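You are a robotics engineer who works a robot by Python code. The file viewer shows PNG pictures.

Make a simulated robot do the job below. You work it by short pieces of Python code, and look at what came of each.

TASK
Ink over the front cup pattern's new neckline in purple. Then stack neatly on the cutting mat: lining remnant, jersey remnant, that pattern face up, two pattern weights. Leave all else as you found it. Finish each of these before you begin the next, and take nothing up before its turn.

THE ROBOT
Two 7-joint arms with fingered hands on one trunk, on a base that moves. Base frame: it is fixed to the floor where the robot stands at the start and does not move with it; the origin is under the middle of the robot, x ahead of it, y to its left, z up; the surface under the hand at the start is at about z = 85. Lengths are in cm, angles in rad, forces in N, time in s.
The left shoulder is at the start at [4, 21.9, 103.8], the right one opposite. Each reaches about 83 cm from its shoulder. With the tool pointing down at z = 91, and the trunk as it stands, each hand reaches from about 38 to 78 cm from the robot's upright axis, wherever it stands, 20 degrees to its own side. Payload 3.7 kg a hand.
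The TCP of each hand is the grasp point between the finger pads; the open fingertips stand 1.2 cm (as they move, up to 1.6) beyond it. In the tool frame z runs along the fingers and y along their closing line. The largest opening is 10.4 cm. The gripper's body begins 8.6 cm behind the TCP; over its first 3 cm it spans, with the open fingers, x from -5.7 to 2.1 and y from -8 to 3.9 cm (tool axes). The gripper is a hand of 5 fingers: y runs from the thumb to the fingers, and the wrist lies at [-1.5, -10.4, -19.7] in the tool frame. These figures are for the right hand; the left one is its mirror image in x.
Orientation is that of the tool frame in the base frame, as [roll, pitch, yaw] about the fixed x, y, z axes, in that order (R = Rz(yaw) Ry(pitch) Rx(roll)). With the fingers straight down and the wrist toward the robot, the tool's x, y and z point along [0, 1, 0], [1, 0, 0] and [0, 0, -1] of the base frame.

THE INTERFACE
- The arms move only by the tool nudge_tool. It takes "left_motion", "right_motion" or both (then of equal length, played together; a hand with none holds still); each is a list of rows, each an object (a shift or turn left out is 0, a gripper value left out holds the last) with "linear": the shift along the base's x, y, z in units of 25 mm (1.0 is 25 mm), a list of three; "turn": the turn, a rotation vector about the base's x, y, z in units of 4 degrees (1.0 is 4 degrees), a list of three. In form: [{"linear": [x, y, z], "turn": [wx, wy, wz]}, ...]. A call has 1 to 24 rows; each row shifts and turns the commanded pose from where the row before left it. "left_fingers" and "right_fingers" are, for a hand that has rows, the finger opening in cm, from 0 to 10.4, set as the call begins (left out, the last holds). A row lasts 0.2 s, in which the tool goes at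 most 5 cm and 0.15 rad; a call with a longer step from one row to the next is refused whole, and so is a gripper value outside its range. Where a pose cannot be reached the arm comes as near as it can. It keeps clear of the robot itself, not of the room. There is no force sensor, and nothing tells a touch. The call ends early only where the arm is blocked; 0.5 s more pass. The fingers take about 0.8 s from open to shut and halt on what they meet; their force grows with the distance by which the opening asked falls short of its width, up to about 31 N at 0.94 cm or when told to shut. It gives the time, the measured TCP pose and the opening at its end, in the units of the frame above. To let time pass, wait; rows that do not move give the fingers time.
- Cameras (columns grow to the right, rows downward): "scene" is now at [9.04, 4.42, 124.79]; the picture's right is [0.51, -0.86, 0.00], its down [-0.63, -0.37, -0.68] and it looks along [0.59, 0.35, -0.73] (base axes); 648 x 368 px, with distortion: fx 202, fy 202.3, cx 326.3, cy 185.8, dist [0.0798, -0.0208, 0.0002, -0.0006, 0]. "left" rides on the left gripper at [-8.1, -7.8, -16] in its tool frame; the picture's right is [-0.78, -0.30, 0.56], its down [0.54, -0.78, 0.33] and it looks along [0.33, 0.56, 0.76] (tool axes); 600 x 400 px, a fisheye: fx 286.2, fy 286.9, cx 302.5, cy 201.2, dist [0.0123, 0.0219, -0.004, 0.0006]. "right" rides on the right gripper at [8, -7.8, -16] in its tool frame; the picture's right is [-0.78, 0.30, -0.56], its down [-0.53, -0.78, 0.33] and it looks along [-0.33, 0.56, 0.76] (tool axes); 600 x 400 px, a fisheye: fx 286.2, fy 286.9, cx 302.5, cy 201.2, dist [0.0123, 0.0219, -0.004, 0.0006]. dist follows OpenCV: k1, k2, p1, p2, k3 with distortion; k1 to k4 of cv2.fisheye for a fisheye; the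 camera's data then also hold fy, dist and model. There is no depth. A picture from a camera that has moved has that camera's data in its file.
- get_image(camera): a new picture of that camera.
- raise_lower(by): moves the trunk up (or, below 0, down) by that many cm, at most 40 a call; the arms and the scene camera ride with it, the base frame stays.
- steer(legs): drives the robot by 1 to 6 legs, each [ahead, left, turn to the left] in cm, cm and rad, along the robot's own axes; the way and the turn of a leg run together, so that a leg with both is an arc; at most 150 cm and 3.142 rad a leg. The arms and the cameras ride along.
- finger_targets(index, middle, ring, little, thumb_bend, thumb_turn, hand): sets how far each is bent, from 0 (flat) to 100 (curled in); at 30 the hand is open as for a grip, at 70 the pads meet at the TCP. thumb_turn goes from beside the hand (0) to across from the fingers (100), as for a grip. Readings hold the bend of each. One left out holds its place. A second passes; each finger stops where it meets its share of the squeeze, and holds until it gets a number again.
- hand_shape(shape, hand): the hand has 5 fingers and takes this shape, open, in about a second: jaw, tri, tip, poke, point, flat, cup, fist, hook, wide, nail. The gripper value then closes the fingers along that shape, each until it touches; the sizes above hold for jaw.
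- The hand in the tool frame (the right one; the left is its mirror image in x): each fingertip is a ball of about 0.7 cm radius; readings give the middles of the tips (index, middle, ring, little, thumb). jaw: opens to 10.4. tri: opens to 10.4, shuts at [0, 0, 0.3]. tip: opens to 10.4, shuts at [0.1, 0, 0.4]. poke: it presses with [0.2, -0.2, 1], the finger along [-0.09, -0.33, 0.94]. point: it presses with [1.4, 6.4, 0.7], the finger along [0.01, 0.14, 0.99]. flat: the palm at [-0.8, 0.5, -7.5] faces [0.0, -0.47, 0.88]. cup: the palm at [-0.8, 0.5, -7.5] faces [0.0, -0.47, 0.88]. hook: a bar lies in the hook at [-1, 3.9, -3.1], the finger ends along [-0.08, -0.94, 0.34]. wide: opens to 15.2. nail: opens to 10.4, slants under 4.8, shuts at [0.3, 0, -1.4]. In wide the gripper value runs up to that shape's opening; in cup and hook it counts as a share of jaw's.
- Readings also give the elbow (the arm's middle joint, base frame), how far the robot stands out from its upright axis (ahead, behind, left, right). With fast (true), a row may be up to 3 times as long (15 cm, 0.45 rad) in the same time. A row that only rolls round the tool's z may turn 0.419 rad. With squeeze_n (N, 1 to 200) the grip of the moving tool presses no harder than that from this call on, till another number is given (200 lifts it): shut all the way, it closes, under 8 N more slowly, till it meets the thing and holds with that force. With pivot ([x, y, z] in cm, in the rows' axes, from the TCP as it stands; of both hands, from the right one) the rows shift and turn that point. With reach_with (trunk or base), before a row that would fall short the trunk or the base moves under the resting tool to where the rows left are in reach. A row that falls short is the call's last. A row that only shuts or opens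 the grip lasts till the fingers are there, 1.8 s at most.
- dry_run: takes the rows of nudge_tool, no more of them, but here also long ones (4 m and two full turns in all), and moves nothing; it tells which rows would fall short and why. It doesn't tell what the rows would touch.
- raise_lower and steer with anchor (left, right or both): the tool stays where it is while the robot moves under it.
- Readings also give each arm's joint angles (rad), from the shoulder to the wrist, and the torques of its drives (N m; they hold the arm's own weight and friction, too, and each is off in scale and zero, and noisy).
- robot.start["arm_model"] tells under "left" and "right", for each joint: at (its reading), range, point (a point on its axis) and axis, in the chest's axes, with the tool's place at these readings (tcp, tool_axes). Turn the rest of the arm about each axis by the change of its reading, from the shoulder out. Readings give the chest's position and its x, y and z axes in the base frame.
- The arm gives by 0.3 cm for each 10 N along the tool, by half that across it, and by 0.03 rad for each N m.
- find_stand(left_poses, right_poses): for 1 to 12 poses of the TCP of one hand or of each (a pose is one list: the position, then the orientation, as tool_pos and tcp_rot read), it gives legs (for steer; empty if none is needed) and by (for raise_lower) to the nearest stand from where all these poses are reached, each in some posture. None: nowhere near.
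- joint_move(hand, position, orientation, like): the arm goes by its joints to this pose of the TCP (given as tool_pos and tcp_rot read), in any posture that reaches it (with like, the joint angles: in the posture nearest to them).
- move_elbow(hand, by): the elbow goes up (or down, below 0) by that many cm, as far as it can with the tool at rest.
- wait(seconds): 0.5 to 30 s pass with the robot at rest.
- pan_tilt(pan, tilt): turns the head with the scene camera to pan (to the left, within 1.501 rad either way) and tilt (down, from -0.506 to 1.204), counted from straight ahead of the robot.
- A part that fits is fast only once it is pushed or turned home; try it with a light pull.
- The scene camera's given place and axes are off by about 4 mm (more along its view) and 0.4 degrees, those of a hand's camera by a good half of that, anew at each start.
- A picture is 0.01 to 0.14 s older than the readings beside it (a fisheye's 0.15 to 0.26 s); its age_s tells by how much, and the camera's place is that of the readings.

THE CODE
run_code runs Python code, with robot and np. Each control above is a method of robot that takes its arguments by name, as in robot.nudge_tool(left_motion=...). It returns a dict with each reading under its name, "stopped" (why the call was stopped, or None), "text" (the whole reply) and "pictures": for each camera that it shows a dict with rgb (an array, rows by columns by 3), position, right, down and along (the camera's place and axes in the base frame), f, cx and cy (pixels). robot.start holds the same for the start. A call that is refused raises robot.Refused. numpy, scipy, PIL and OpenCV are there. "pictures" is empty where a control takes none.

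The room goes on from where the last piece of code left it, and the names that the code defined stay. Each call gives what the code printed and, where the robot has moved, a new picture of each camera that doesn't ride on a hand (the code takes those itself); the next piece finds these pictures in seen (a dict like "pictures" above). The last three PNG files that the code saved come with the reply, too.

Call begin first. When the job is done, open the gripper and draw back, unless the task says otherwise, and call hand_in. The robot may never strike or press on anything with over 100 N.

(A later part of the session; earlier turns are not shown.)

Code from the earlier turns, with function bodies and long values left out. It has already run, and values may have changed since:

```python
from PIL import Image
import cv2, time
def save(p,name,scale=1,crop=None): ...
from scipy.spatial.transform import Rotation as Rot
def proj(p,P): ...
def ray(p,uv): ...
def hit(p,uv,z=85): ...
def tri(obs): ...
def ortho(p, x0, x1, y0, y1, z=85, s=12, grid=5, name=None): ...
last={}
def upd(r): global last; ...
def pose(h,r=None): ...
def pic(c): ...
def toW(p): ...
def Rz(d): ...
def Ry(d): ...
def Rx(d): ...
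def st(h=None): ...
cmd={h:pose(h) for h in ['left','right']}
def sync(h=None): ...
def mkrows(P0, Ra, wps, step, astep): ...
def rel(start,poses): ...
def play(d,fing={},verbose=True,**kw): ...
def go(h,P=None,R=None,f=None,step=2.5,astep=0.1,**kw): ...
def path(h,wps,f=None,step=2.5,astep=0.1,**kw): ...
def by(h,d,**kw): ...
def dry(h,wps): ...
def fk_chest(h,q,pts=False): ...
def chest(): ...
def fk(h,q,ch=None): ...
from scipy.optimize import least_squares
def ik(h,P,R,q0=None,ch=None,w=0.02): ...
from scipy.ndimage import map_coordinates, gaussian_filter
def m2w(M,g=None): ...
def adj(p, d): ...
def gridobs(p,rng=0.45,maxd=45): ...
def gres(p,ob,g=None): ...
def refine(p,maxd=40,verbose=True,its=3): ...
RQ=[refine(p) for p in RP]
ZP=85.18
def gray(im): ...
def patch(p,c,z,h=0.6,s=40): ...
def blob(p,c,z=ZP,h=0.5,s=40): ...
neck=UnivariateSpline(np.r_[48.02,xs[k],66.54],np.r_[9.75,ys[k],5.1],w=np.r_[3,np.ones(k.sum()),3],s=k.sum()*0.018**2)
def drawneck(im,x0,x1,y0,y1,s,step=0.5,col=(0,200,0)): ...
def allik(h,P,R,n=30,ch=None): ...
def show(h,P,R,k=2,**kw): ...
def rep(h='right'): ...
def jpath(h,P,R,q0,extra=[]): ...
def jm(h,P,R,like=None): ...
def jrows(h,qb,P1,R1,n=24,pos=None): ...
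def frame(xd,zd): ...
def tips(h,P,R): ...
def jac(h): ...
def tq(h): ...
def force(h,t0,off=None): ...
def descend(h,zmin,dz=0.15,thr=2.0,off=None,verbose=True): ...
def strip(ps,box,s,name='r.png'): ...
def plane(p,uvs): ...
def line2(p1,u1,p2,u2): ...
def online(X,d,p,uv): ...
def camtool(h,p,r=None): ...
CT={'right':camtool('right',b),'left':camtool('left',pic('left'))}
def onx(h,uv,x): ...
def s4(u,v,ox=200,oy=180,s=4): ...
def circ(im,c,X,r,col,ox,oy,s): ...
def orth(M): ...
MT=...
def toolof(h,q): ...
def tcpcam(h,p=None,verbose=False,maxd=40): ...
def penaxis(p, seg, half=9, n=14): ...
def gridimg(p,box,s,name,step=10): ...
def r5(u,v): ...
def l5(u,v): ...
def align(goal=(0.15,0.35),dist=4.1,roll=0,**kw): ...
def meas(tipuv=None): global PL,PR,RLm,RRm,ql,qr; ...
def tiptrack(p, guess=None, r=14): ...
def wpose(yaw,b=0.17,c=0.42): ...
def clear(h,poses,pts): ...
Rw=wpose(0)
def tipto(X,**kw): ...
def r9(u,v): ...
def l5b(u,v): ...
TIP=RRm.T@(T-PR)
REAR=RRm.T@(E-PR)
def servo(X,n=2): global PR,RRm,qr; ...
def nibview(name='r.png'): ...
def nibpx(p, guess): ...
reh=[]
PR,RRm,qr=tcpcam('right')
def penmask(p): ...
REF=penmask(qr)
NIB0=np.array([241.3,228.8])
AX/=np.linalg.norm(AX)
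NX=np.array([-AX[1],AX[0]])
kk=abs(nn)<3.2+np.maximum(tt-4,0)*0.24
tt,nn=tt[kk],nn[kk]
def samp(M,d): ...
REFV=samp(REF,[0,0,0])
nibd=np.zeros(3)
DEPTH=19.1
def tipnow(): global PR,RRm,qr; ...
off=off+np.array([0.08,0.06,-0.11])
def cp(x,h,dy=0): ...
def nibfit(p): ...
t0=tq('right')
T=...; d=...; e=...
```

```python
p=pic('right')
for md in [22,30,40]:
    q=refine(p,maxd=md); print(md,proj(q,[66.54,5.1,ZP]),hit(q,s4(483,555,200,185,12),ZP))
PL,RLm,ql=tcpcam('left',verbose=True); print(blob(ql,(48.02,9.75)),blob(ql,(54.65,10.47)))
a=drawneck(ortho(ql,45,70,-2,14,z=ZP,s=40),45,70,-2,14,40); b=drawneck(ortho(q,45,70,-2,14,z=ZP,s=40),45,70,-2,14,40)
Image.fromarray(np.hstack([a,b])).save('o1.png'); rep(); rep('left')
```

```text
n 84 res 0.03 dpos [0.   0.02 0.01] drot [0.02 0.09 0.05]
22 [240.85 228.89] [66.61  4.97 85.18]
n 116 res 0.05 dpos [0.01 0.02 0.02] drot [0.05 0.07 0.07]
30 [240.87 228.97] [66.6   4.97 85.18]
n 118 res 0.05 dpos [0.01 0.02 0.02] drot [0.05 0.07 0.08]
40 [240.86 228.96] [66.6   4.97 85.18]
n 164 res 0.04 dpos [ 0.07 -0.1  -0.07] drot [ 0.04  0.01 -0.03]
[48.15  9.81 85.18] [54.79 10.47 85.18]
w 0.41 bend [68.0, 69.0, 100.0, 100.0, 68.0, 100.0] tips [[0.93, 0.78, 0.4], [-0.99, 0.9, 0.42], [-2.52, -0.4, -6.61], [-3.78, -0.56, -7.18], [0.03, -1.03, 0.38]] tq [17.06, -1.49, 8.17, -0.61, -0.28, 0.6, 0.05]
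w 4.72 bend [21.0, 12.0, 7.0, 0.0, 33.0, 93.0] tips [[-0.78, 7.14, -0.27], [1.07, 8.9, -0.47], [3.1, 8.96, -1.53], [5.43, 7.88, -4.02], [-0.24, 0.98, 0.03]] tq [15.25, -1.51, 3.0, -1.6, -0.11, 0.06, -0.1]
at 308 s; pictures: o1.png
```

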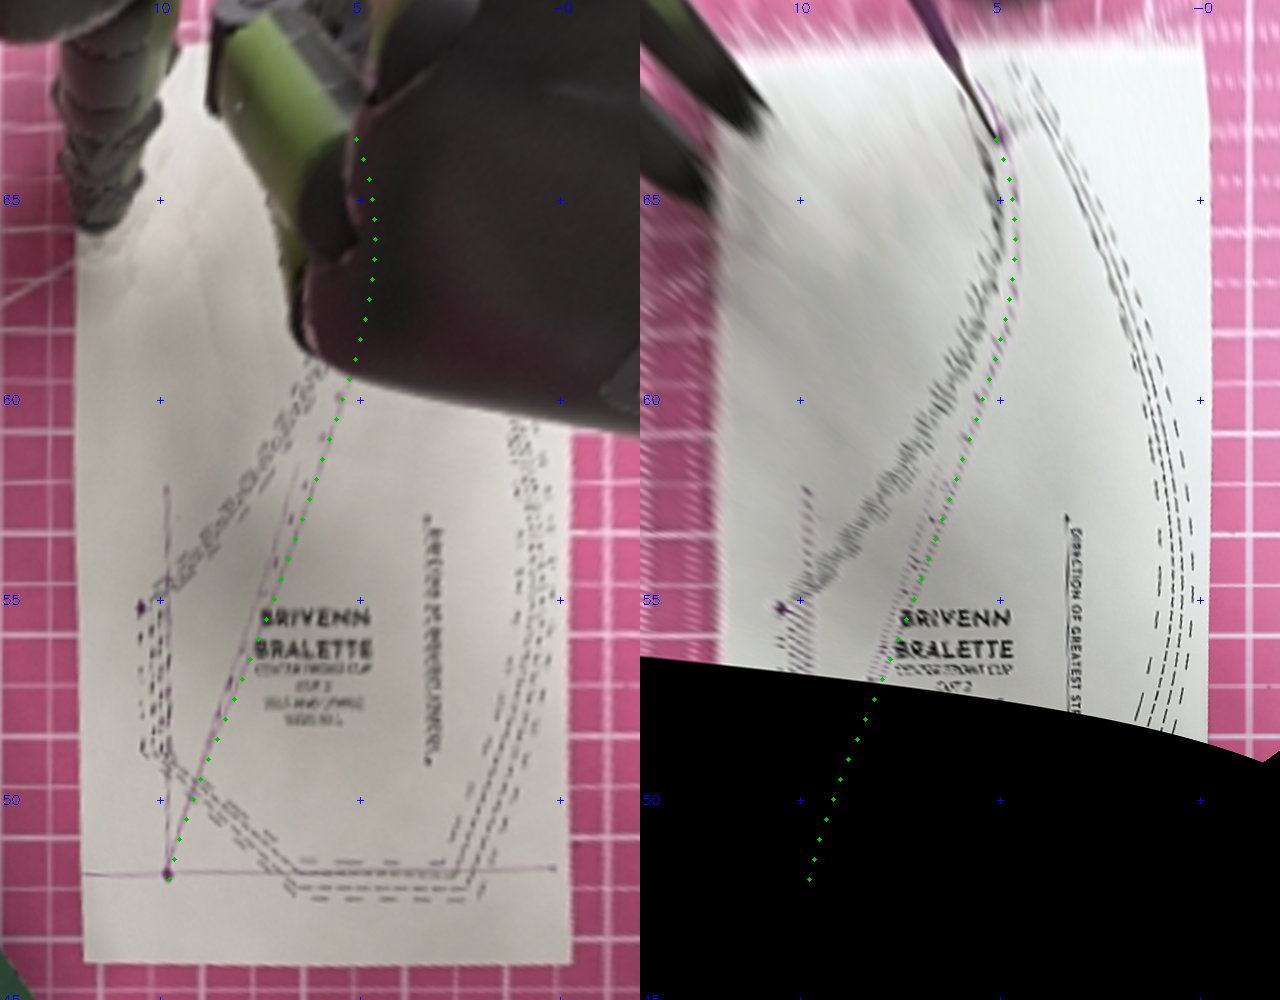

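```python
S_=25
def pgray(p):
    g=ortho(p,44,71,-2,14,z=ZP,s=S_,grid=0).astype(np.float32)[...,1]; g=gaussian_filter(g,1.2); return g/(gaussian_filter(g,15)+10)
PREF=pgray(RQ[0])
PATCH=[(48.1,9.75),(54.8,10.2),(50.9,9.7),(47.9,6.5),(47.9,2.4),(53.9,6.1),(52.4,6.1),(56.5,3.3),(51.2,3.3),(66.8,4.9),(46.2,11.5),(46.2,0.1),(68.6,0.6)]
paper=np.zeros(3); PC=np.array([57,6.])
def pxf(X,pp=None):
    pp=paper if pp is None else pp; c,s=np.cos(pp[2]),np.sin(pp[2]); X=np.array(X,float)-PC
    return PC+pp[:2]+np.stack([c*X[...,0]-s*X[...,1],s*X[...,0]+c*X[...,1]],-1)
def trackpaper(qs,verbose=False):
    global paper
    A=[];B=[]
    for q in qs:
        g=pgray(q)
        for c in PATCH:
            i,j=int(round((71-c[0])*S_)),int(round((14-c[1])*S_)); h=24; m=12
            r=cv2.matchTemplate(g[i-h-m:i+h+m,j-h-m:j+h+m],PREF[i-h:i+h,j-h:j+h],cv2.TM_CCOEFF_NORMED); a,b=np.unravel_index(r.argmax(),r.shape)
            if r.max()<0.7 or min(a,b)<1 or max(a,b)>2*m-1: continue
            da=(r[a-1,b]-r[a+1,b])/(2*(r[a-1,b]-2*r[a,b]+r[a+1,b])); db=(r[a,b-1]-r[a,b+1])/(2*(r[a,b-1]-2*r[a,b]+r[a,b+1]))
            A.append(c); B.append((c[0]-(a+da-m)/S_,c[1]-(b+db-m)/S_))
    if len(A)<2: print('paper not tracked'); return paper
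    A=np.array(A);B=np.array(B); p0=paper.copy()
    s=least_squares(lambda pp:np.r_[(pxf(A,pp)-B).ravel(),(pp[2]-p0[2])*1.5],paper,loss='soft_l1',f_scale=0.02); paper=s.x
    if verbose: print(len(A),np.c_[A,B-A,s.fun[:-1].reshape(-1,2)])
    return paper
print(trackpaper([ql,q],True)*[1,1,57.3], pxf([66.54,5.1]))
def npt(x): return pxf([x,neck(x)])
def laterr(T):
    xs=np.arange(47.5,67,0.02); Pn=pxf(np.c_[xs,neck(xs)]); i=np.argmin(np.linalg.norm(Pn-T[:2],axis=1)); i=min(i,len(xs)-2)
    t=Pn[i+1]-Pn[i]; t/=np.linalg.norm(t); return xs[i],float((T[:2]-Pn[i])@np.array([-t[1],t[0]]))
RX=np.array([r[0] for r in reh])[::-1]; RT=np.array([r[2] for r in reh])[::-1]
TB=[np.polyfit(RX,RT[:,j],2) for j in range(7)]
def tbase(x): return np.array([np.polyval(c,x) for c in TB])
corr=np.array([0,0,0.05]); xcur=66.54; log=[]
def stroke(x1,n=4):
    global xcur,ql,corr
    rows=[(np.r_[npt(x),ZP]+off+corr-Rw@TIP,Rw) for x in np.linspace(xcur,x1,n+1)[1:]]
    play({'right':rows},verbose=False); xcur=x1
    T,Hh,d,Tn=tipnow(); ql=refine(pic('left'),verbose=False); trackpaper([ql,qr]); F=force('right',tbase(x1),Rw@TIP); xs,le=laterr(T)
    print('x %.1f at %.2f lat %.2f tipz %.2f nomz %.2f'%(x1,xs,le,T[2]-ZP,Tn[2]-ZP),'d',d,'F',F,'w',last['right_grip_width'],'paper',paper*[1,1,57.3],'corr',corr,'t',last['t'])
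    log.append((x1,T,Tn,d,F,le)); return T,Tn,d,F,le
stroke(65.6,3); stroke(64.5,3); stroke(63.3,3)
def inkview(x0=45,x1=70,s=40):
    a=ortho(ql,x0,x1,1,13,z=ZP,s=s); b=ortho(qr,x0,x1,1,13,z=ZP,s=s); Image.fromarray(np.hstack([a,b])).save('o1.png')
nibview(); inkview(55,70,60)
```

```text
15 [[48.1   9.75  0.12  0.06 -0.   -0.01]
 [54.8  10.2   0.14  0.   -0.02 -0.  ]
 [50.9   9.7   0.1   0.03  0.02 -0.  ]
 [47.9   6.5   0.09  0.05 -0.    0.01]
 [47.9   2.4   0.07  0.05 -0.02  0.  ]
 [53.9   6.1   0.1   0.01 -0.01 -0.  ]
 [52.4   6.1   0.1   0.02 -0.01 -0.  ]
 [56.5   3.3   0.06 -0.01  0.   -0.01]
 [51.2   3.3   0.06  0.03  0.   -0.01]
 [46.2  11.5   0.08  0.06  0.06  0.  ]
 [46.2   0.1   0.04  0.06  0.    0.01]
 [54.8  10.2   0.12 -0.    0.    0.  ]
 [53.9   6.1   0.1   0.   -0.01  0.  ]
 [56.5   3.3   0.07 -0.02 -0.    0.01]
 [68.6   0.6  -0.03 -0.12  0.07  0.  ]]
[ 0.09 -0.02 -0.46] [66.62  5.  ]
x 65.6 at 65.62 lat 0.04 tipz -0.04 nomz 0.00 d [-0.8   0.49 -0.63] F [-0.57 -0.51  0.28] w 0.48 paper [ 0.09 -0.02 -0.48] corr [0.   0.   0.05] t 309.6
x 64.5 at 64.64 lat -0.09 tipz -0.01 nomz -0.01 d [-0.2   0.87 -1.16] F [-0.1  -0.25  0.51] w 0.48 paper [ 0.08 -0.01 -0.51] corr [0.   0.   0.05] t 310.7
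x 63.3 at 63.42 lat -0.08 tipz -0.03 nomz -0.03 d [-0.2   1.04 -1.04] F [-0.19 -0.48  0.84] w 0.48 paper [ 0.08 -0.01 -0.52] corr [0.   0.   0.05] t 311.8
at 312 s; pictures: scene, r.png, o1.png
```

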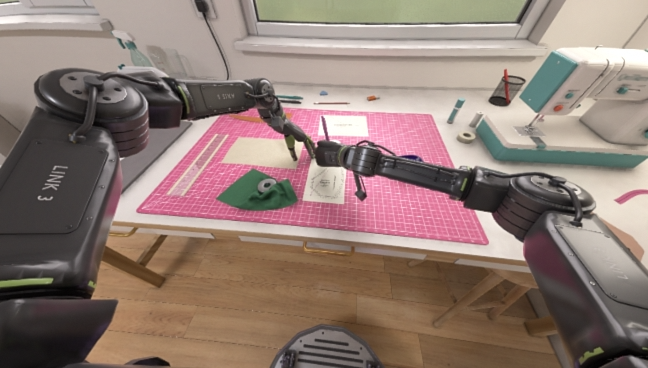

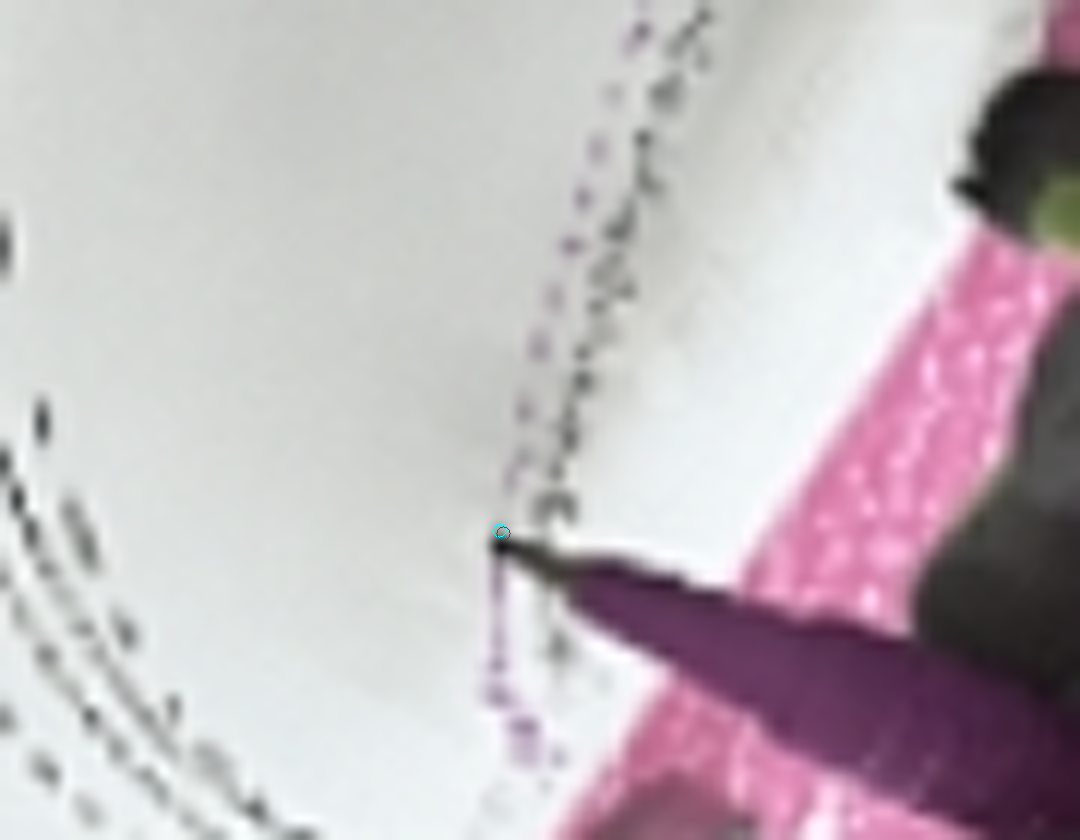

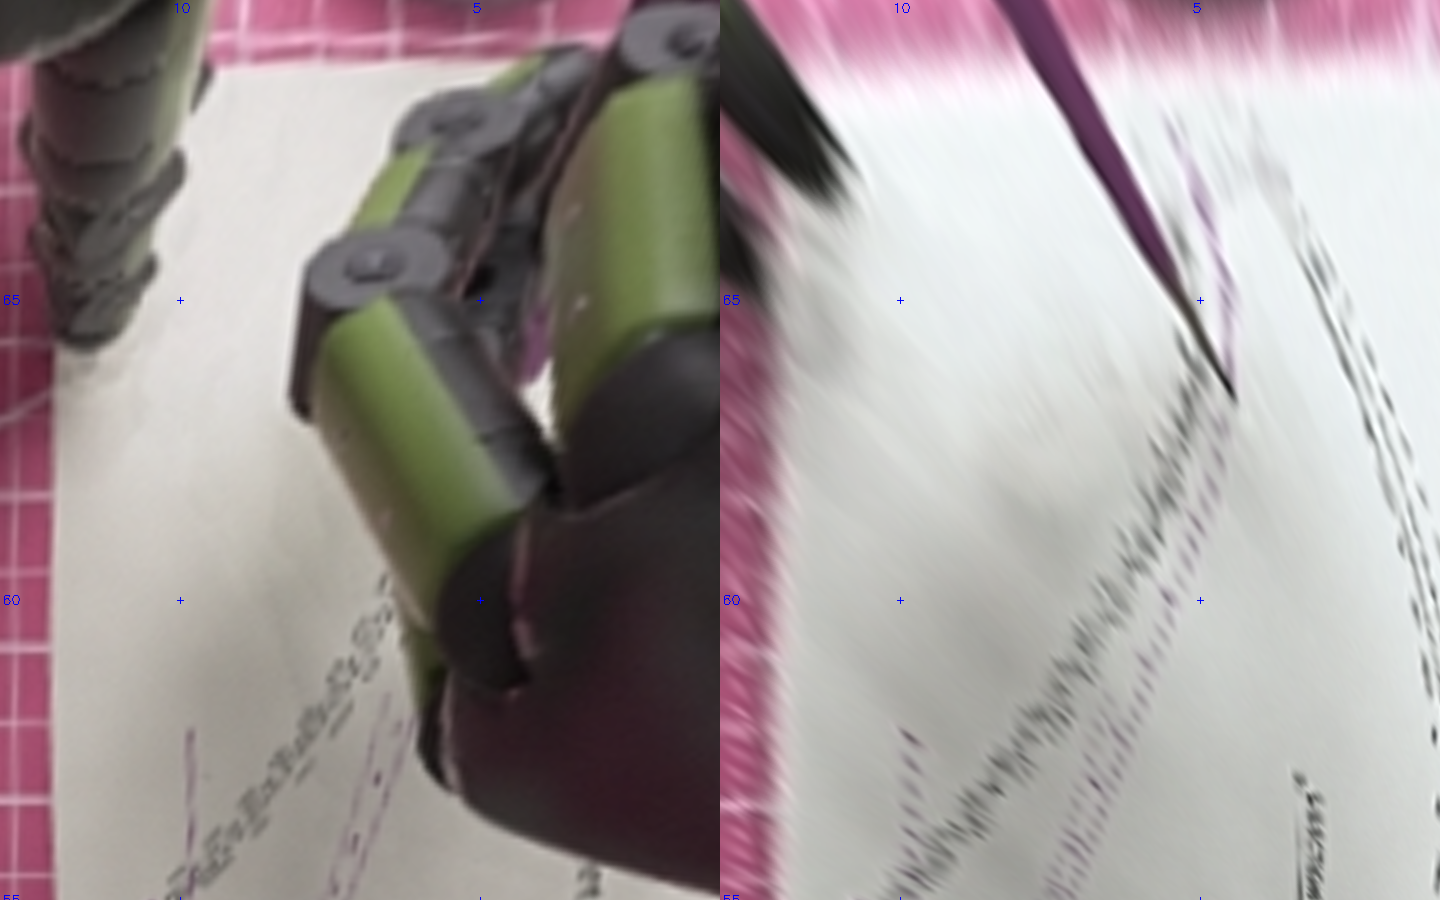

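```python
def run(xs):
    global corr
    for x in xs:
        x_,T,Tn,d,F,le=log[-1]
        corr[1]+=-0.5*(le-0.02)
        corr[2]+=np.clip((F[2]-1.3)*0.04,-0.04,0.08)
        T,Tn,d,F,le=stroke(x,3)
        if abs(le)>0.22 or F[2]>4 or last['right_grip_width']<0.2 or abs(d[1])>4 or abs(d[0])>4: print('halt'); break
run([62.1,60.8,59.5,58.2,56.9]); nibview(); inkview(50,70,50)
```

```text
x 62.1 at 62.24 lat 0.08 tipz -0.02 nomz -0.01 d [-0.4   1.25 -1.17] F [-0.64 -0.62  0.81] w 0.48 paper [ 0.08 -0.01 -0.51] corr [0.   0.05 0.03] t 312.9
x 60.8 at 60.84 lat 0.03 tipz 0.06 nomz 0.07 d [-0.4   1.23 -1.12] F [-0.32 -0.43  0.46] w 0.48 paper [ 0.08 -0.01 -0.39] corr [0.   0.02 0.01] t 314.0
x 59.5 at 59.62 lat 0.00 tipz -0.04 nomz -0.04 d [-0.2   1.68 -1.37] F [ 0.92  0.41 -0.38] w 0.48 paper [ 0.08 -0.03 -0.46] corr [ 0.    0.02 -0.02] t 315.1
x 58.2 at 58.58 lat -0.19 tipz 0.06 nomz -0.04 d [ 1.    6.08 -2.93] F [ 0.9  -0.2   3.27] w 0.57 paper [ 0.07 -0.02 -0.44] corr [ 0.    0.03 -0.06] t 316.2
halt
at 316 s; pictures: scene, r.png, o1.png
```

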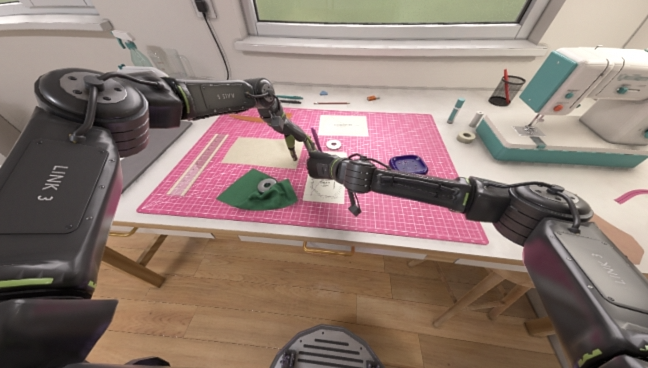

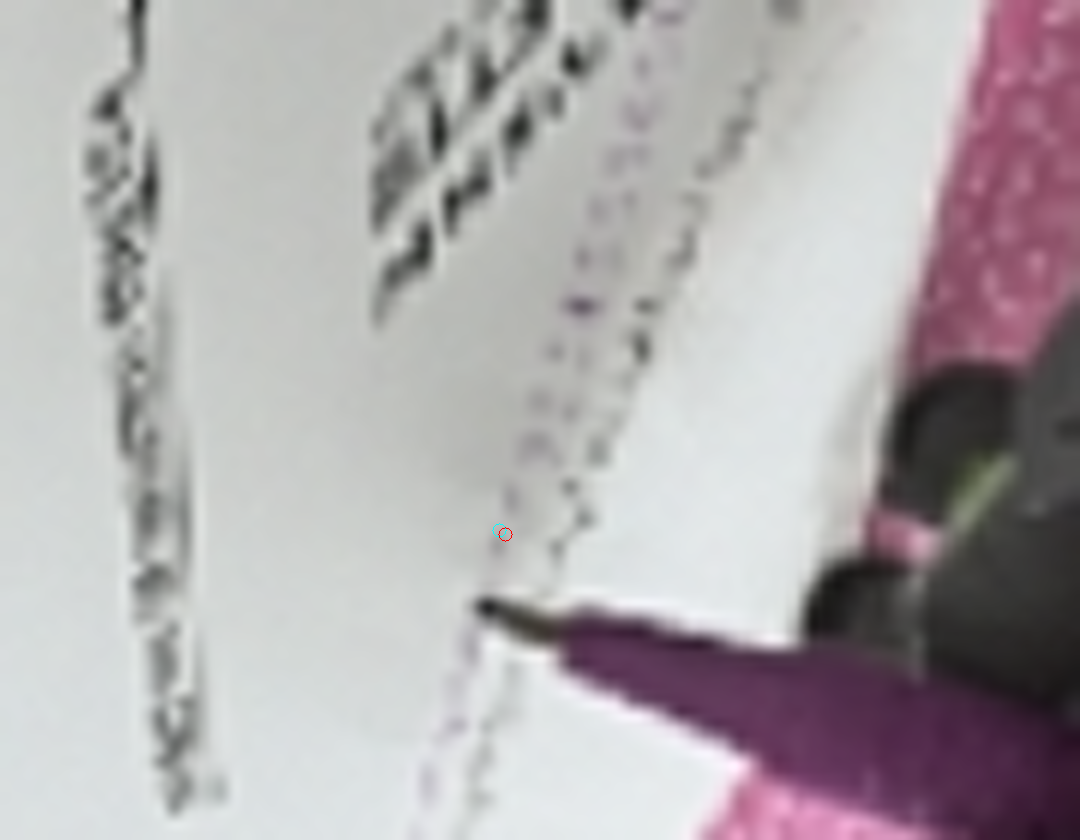

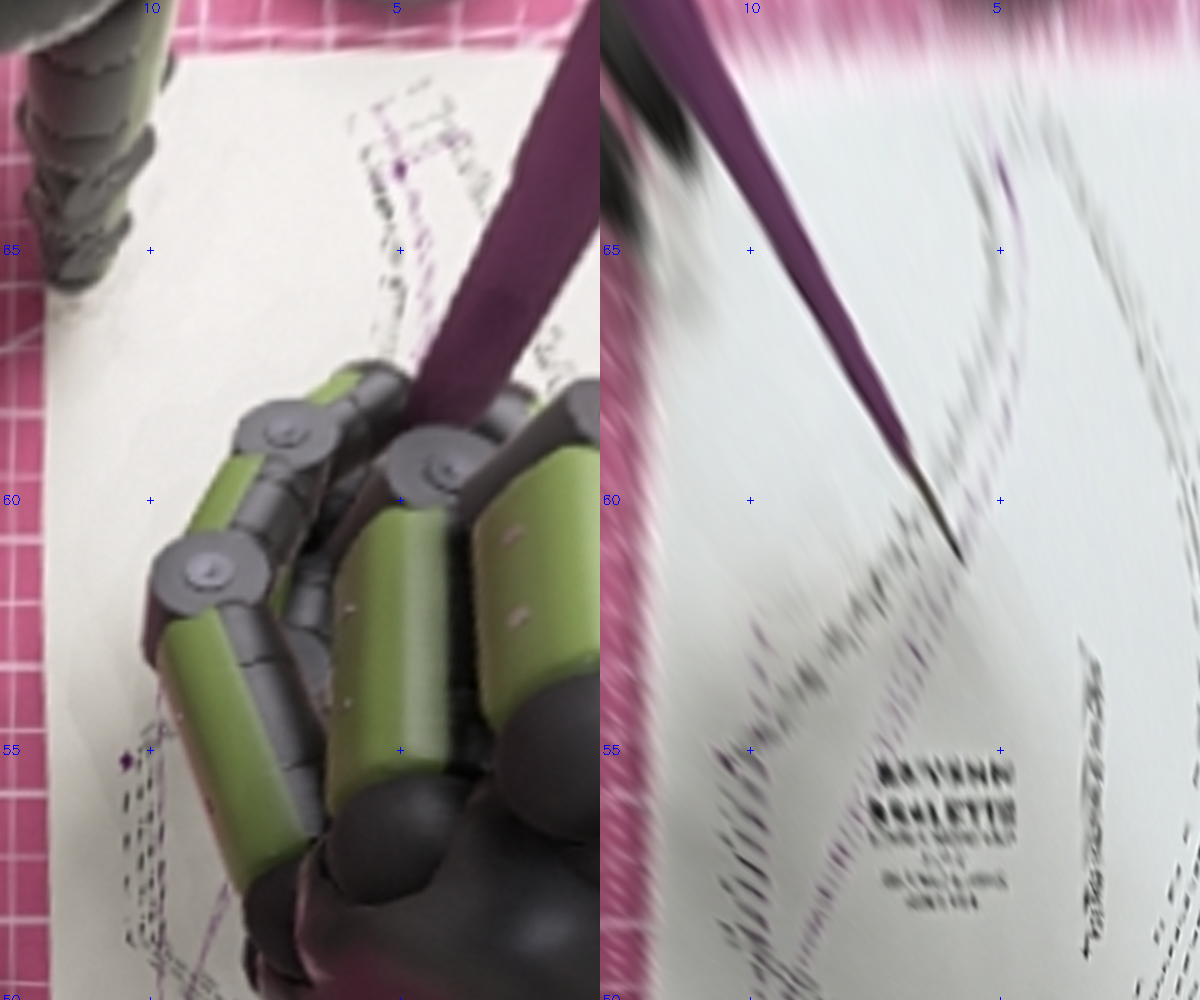

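```python
by('right',[0,0,0.6],step=0.3); upd(robot.wait(seconds=0.5)); T,Hh,d,Tn=tipnow(); print(T,d); rep(); nibview()
by('right',[0,0,0.8]); by('right',[-6,-7,0.5]); upd(robot.wait(seconds=0.5)); T,Hh,d,Tn=tipnow(); print(T,d)
ql=refine(pic('left')); a=ortho(ql,55,69,2,9,z=ZP,s=70); b=ortho(RQ[0],55,69,2,9,z=ZP,s=70); c=ortho(qr,55,69,2,9,z=ZP,s=70)
Image.fromarray(np.hstack([a,b,c])).save('o1.png'); save(ql,'l.png',6,crop=(250,70,420,170))
```

```text
right at [58.85  6.64 89.53] err [-0.08  0.01 -0.13] aerr [ 0.03 -0.14 -0.14] w 0.6 t 317.0
[58.32  5.86 85.59] [-0.2   3.3  -2.14]
w 0.6 bend [68.0, 69.0, 100.0, 100.0, 67.0, 100.0] tips [[0.93, 0.78, 0.4], [-0.92, 0.94, 0.29], [-2.52, -0.4, -6.61], [-3.78, -0.56, -7.18], [-0.04, -1.04, 0.19]] tq [15.22, -0.94, 8.76, 0.59, -0.68, 0.5, 0.06]
right at [58.75  6.74 90.25] err [-0.18  0.11 -0.21] aerr [ 0.01 -0.02 -0.09] w 0.52 t 318.2
right at [52.94 -0.39 90.9 ] err [ 0.01 -0.01 -0.06] aerr [ 0.08  0.01 -0.17] w 0.52 t 319.6
[52.35 -1.33 86.96] [ 0.4   3.33 -2.21]
n 271 res 0.05 dpos [ 0.08 -0.21 -0.04] drot [-0.01 -0.01 -0.01]
at 320 s; pictures: scene, r.png, o1.png, l.png
```

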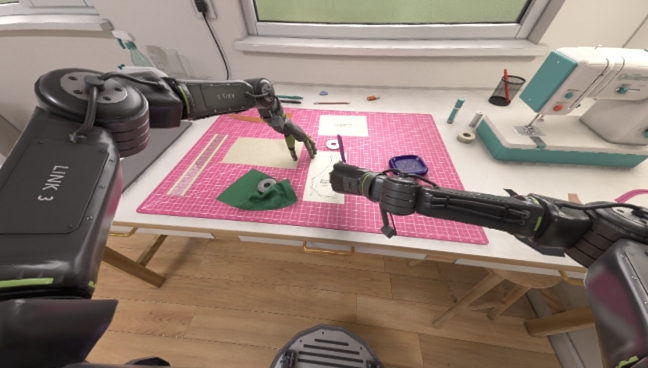

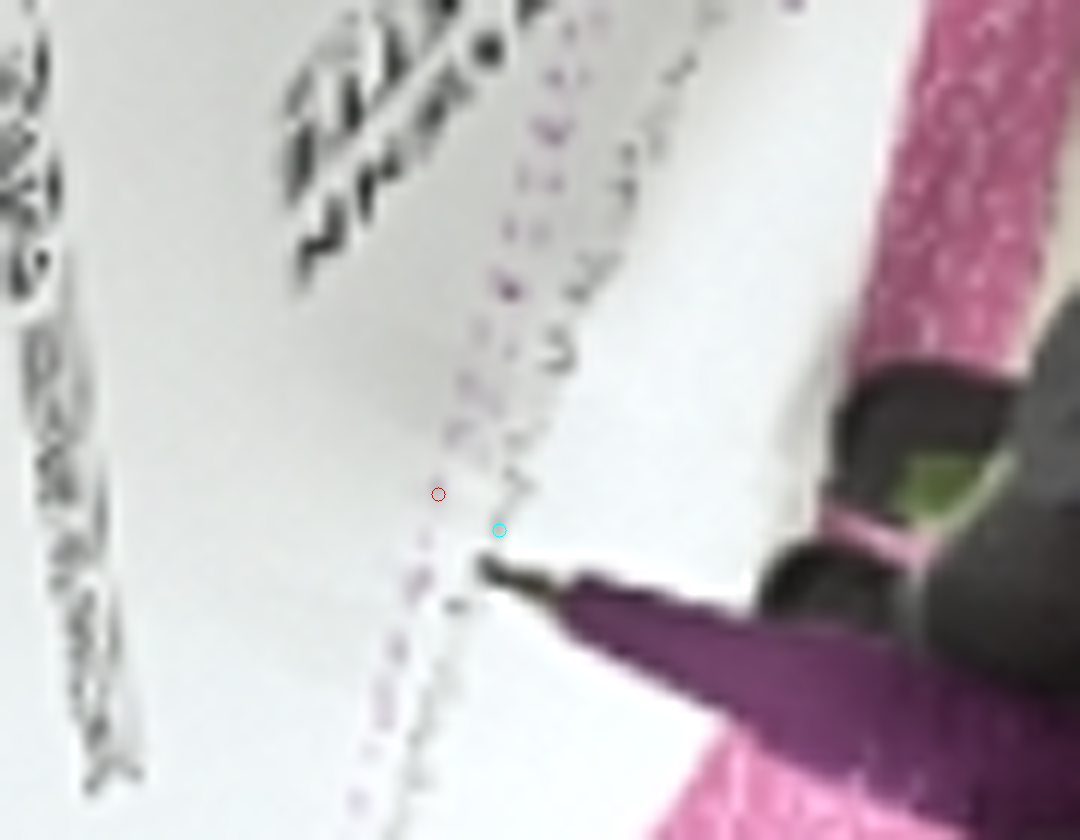

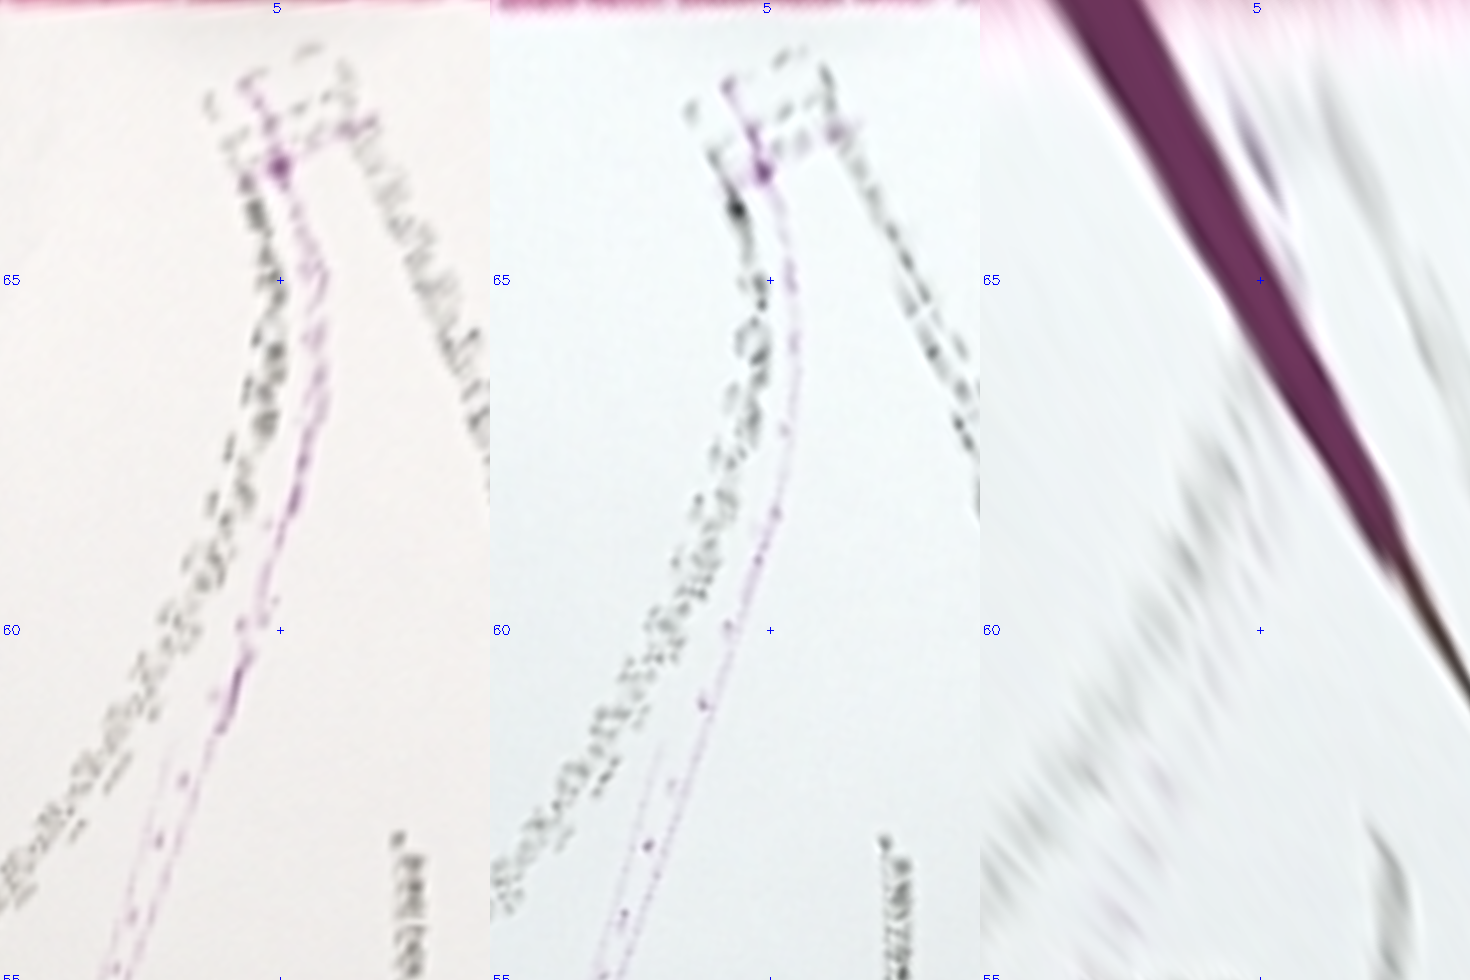

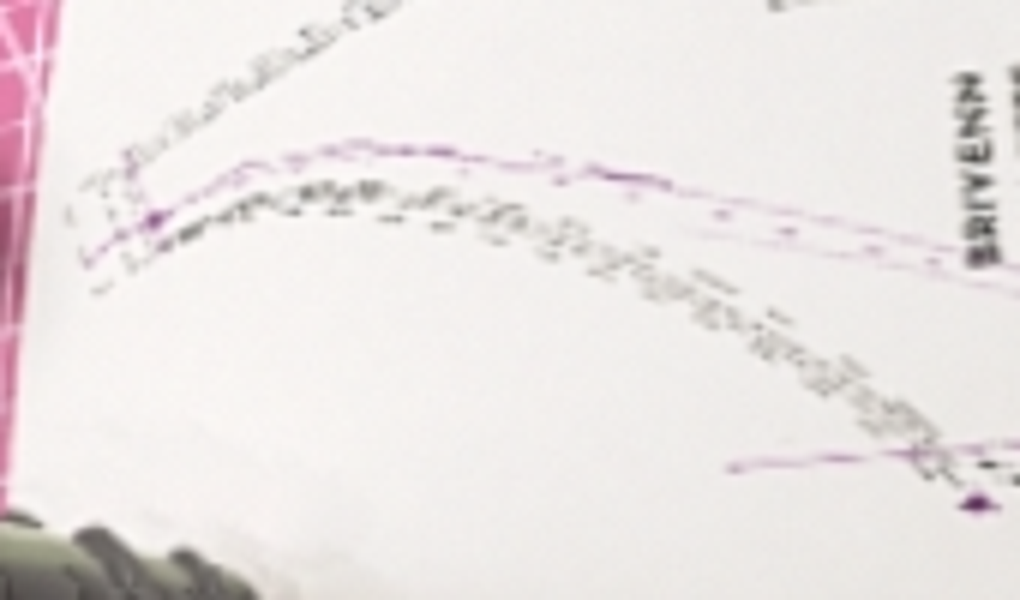

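```python
def leanR(R,lean):
    a=R@(REAR-TIP); a/=np.linalg.norm(a); b=np.array([lean[0],lean[1],1.]); b/=np.linalg.norm(b)
    v=np.cross(a,b); return Rot.from_rotvec(v/np.linalg.norm(v)*np.arcsin(np.linalg.norm(v))).as_matrix()@R
Rw2=leanR(Rw,(0.27,-0.07)); print(np.degrees(Rot.from_matrix(Rw2@Rw.T).as_rotvec()))
for nm,X in [('cam',[8,-7.8,-16]),('wrist',[-1.5,-10.4,-19.7]),('rear',REAR),('idxPIP',[1,3.8,-4.5]),('thumbIP',[0,-2.3,-1.8]),('thumbbase',[1.5,-5,-9])]: print(nm,Rw2@(np.array(X)-TIP))
Rw=Rw2; go('right',np.array([58,5,87.5])-Rw@TIP,Rw,step=1.5,astep=0.06); upd(robot.wait(seconds=0.5)); st('right'); rep()
T,Hh,d,Tn=tipnow(); print(T,d,Tn); ql=refine(pic('left'))
im=gridimg(ql,(130,0,430,170),4,None); E=PR+RRm@REAR
for t in [0,2,4.1,6,9.9,13,15.84]: circ(im,ql,T+(E-T)/15.84*t,0.06,(0,255,255),130,0,4)
Image.fromarray(im).save('l.png')
im=gridimg(qr,(230,210,410,320),6,None)
for t in [0,2,4.1,6,12,13]: circ(im,qr,T+(E-T)/15.84*t,0.04,(0,255,255),230,210,6)
Image.fromarray(im).save('r.png')
```

```text
[16.06  1.01 -4.27]
cam [-17.    -8.19   2.8 ]
wrist [-16.22 -11.89  12.62]
rear [ 4.12 -1.07 15.26]
idxPIP [-3.66  3.26  5.42]
thumbIP [-0.77 -2.76  4.49]
thumbbase [-7.89 -5.68  5.94]
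right at [58.83  4.81 91.1 ] err [-0.01  0.19 -0.37] aerr [ 0.12  0.05 -0.08] w 0.41 t 321.8
right [58.84  4.79 91.14] rel [-45.09 -54.22  76.23] w 0.5 tri q [1.119, 0.456, -1.382, 1.758, 0.178, -0.616, -0.148] elbow [ 30.46 -33.71  99.48]
w 0.5 bend [69.0, 69.0, 100.0, 100.0, 67.0, 100.0] tips [[0.93, 0.78, 0.4], [-0.89, 1.0, 0.35], [-2.52, -0.4, -6.61], [-3.78, -0.56, -7.18], [-0.13, -1.08, 0.34]] tq [14.71, -0.78, 8.54, 1.66, -0.63, 0.55, 0.07]
[58.14  5.03 87.16] [-1.    3.66 -2.3 ] [58.04  5.24 87.26]
n 216 res 0.06 dpos [ 0.09 -0.23 -0.07] drot [-0.09  0.06 -0.  ]
at 322 s; pictures: scene, l.png, r.png
```

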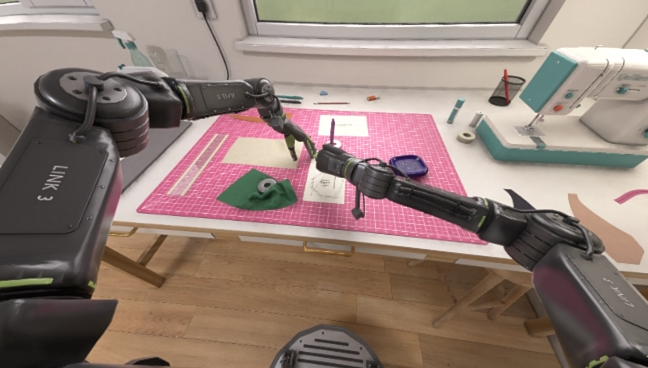

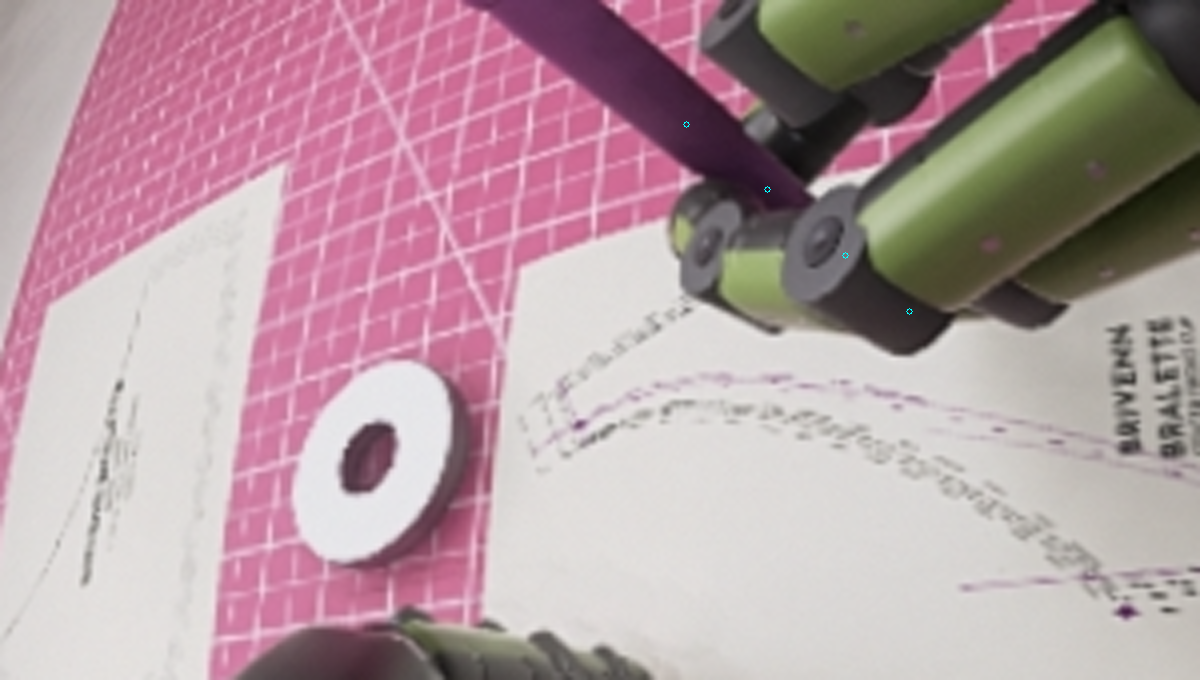

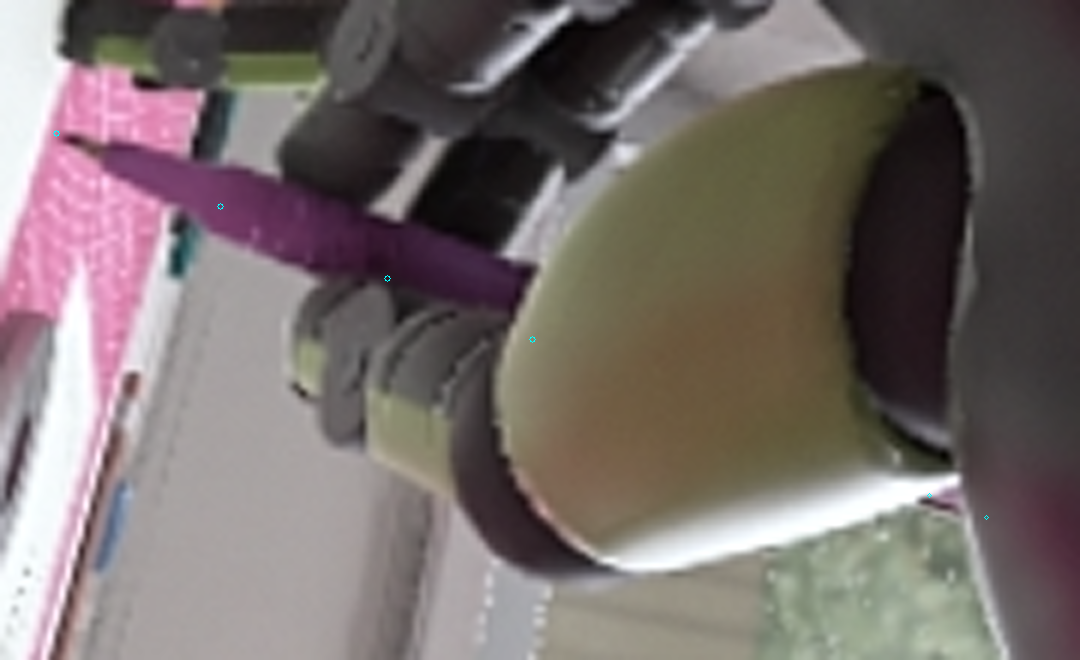

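```python
def r6(u,v): return s4(u,v,230,210,6)
def l4(u,v): return s4(u,v,130,0,4)
X,d,s=line2(qr,[r6(56,135),r6(105,155),r6(240,205),r6(330,238),r6(955,468)],ql,[l4(540,6),l4(625,72),l4(715,145),l4(785,195)])
T=online(X,d,qr,r6(56,135)); d=d*np.sign(d[2]); E=T+15.9*d; print(s,T,'lean',d/d[2])
TIPn=RRm.T@(T-PR); REARn=RRm.T@(E-PR); dd=(TIPn-REARn)/15.9; print(TIPn,REARn,dd,TIPn-4.1*dd,'depth',np.linalg.norm(TIPn-MT['right'][0]))
print(np.array(last['right_fingertips'])[[0,1,4]])
```

```text
0.9726195380964368 [58.08  5.   87.19] lean [ 0.24 -0.03  1.  ]
[ 3.99 -0.29  1.02] [-11.49   1.01  -2.36] [ 0.97 -0.08  0.21] [-0.    0.04  0.15] depth 19.031649101691464
[[ 0.93  0.78  0.4 ]
 [-0.89  1.    0.35]
 [-0.13 -1.08  0.34]]
at 322 s; pictures: none, as the robot has not moved
```

```python
TIP,REAR=TIPn,REARn; DEPTH=19.05; NIB0=proj(CT['right'],TIP); print(NIB0)
AX=np.array([0.935,0.355]); AX/=np.linalg.norm(AX); NX=np.array([-AX[1],AX[0]])
Rw=leanR(Rw,(0.39,-0.03)); print('cam',Rw@(MT['right'][0]-TIP))
go('right',np.array([62,4.5,87.2])-Rw@TIP,Rw,step=1.5,astep=0.06)
upd(robot.move_elbow(hand='right',by=5)); st('right')
def cp(x,h): return (np.r_[npt(x),ZP+h]+off-Rw@TIP,Rw)
play({'right':[cp(x,h) for x,h in [(63.5,1.8),(65,1.5),(66.2,1.2),(67,1.0),(67,0.8),(66.8,0.8),(66.54,0.8)]]},verbose=False)
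reh=[]; XS=[66.54,64.5,62,59,56,53,50.5,48.02]
for k,x in enumerate(XS):
    if k: play({'right':[cp(xx,0.8) for xx in np.linspace(XS[k-1],x,6)[1:]]},verbose=False)
    upd(robot.wait(seconds=0.5)); T,Hh,d,Tn=tipnow(); e=Tn-np.r_[npt(x),ZP+0.8]; reh.append((x,e,tq('right'),qr))
    print(x,'err',e,'nib',d,'tq',tq('right'),'w',last['right_grip_width'])
st('right'); nibview()
```

```text
[239.03 231.79]
cam [-16.45  -8.02   5.21]
right at [63.4   4.53 91.21] err [0.04 0.2  0.12] aerr [0.08 0.07 0.03] w 0.5 t 323.6
right [63.33  4.49 91.04] rel [-38.86 -47.94  78.37] w 0.5 tri q [1.468, 0.4, -1.754, 1.525, 0.365, -0.393, 0.138] elbow [ 33.95 -32.36 108.95]
66.54 err [-0.07  0.05 -0.07] nib [0.8  0.18 0.28] tq [17.73 -0.66  8.54 -1.29 -0.26  0.37  0.08] w 0.5
64.5 err [-0.03  0.   -0.14] nib [0.8  0.36 0.07] tq [17.25 -0.86  8.65 -0.58 -0.36  0.34  0.09] w 0.5
62 err [ 0.07 -0.05 -0.11] nib [ 0.4  -0.69  0.46] tq [15.92 -0.27  9.04 -0.31 -0.51  0.33  0.09] w 0.42
59 err [-0.06 -0.01 -0.12] nib [ 1.2  -0.22  0.18] tq [15.78 -0.81  8.88  0.24 -0.59  0.3   0.1 ] w 0.53
56 err [-0.07 -0.02 -0.08] nib [ 1.2  -0.1   0.25] tq [15.34 -1.23  8.83  0.23 -0.64  0.33  0.07] w 0.53
53 err [-0.02 -0.05 -0.11] nib [ 1.   -0.06  0.18] tq [14.38 -0.95  8.86  0.65 -0.78  0.27  0.09] w 0.53
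50.5 err [-0.11 -0.09 -0.11] nib [0.8  0.04 0.13] tq [13.42 -1.48  8.68  0.57 -0.84  0.27  0.09] w 0.53
48.02 err [-0.02 -0.04 -0.04] nib [1.2  0.06 0.02] tq [13.58 -0.81  8.47  1.06 -0.94  0.19  0.09] w 0.53
right [49.39  9.58 89.85] rel [-38.86 -47.94  78.37] w 0.53 tri q [1.279, 0.368, -1.646, 1.965, 0.124, -0.887, 0.227] elbow [ 32.77 -31.43 103.13]
at 341 s; pictures: scene, r.png
```

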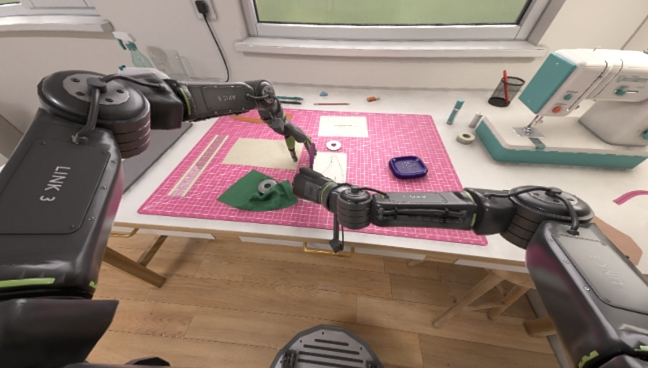

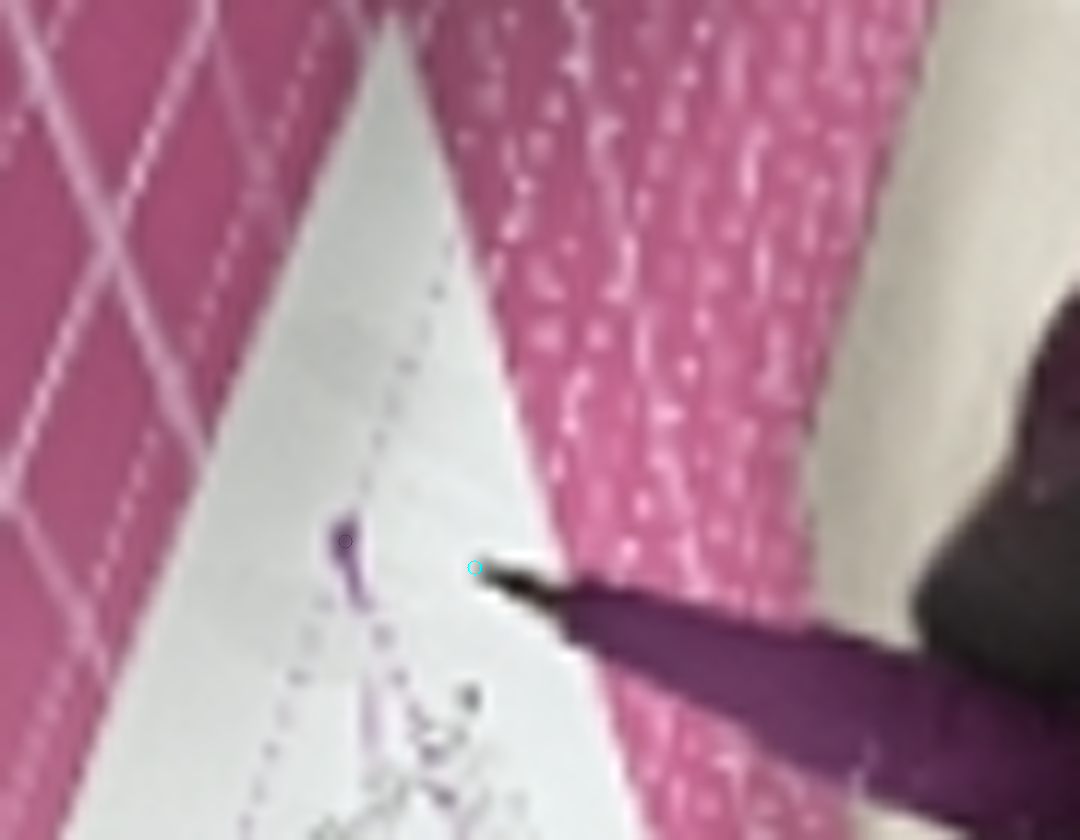

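```python
off=off+np.array([0.04,0.03,0.10-0.06])
RX=np.array([r[0] for r in reh]); RT=np.array([r[2] for r in reh]); TB=[np.polyfit(RX,RT[:,j],2) for j in range(7)]
play({'right':[cp(x,1.0) for x in np.linspace(48,67.0,14)]+[cp(67,0.6),cp(66.8,0.4),cp(66.56,0.3)]},verbose=False); upd(robot.wait(seconds=0.5))
T,Hh,d,Tn=tipnow(); ql=refine(pic('left'),verbose=False); trackpaper([ql,qr]); print(T,d,paper,npt(66.54),laterr(T))
corr=np.zeros(3); corr[1]=-0.6*laterr(T)[1]; xcur=66.56; log=[]
for z in [0.15,0.05,-0.03,-0.1,-0.16,-0.22]:
    corr[2]=z; T,Tn,d,F,le=stroke(66.56,1)
    if F[2]>2: break
nibview()
```

```text
[66.65  5.05 85.14] [-4.2   0.36 -0.51] [ 0.07 -0.05 -0.01] [66.6  5. ] (np.float64(66.60000000000298), 0.028659406979442234)
x 66.6 at 66.62 lat -0.01 tipz -0.06 nomz 0.15 d [-3.2   0.38 -0.51] F [-1.86 -1.34  0.91] w 0.53 paper [ 0.07 -0.05 -0.31] corr [ 0.   -0.02  0.15] t 345.9
x 66.6 at 66.70 lat -0.18 tipz 0.07 nomz -0.01 d [ 1.4   0.82 -0.1 ] F [-0.85 -1.17  1.58] w 0.53 paper [ 0.06 -0.04 -0.3 ] corr [ 0.   -0.02  0.05] t 346.6
x 66.6 at 66.72 lat -0.14 tipz 0.02 nomz -0.05 d [ 1.6   1.91 -0.96] F [-1.09 -1.72  3.26] w 0.53 paper [ 0.07 -0.03 -0.35] corr [ 0.   -0.02 -0.03] t 347.3
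at 347 s; pictures: scene, r.png
```

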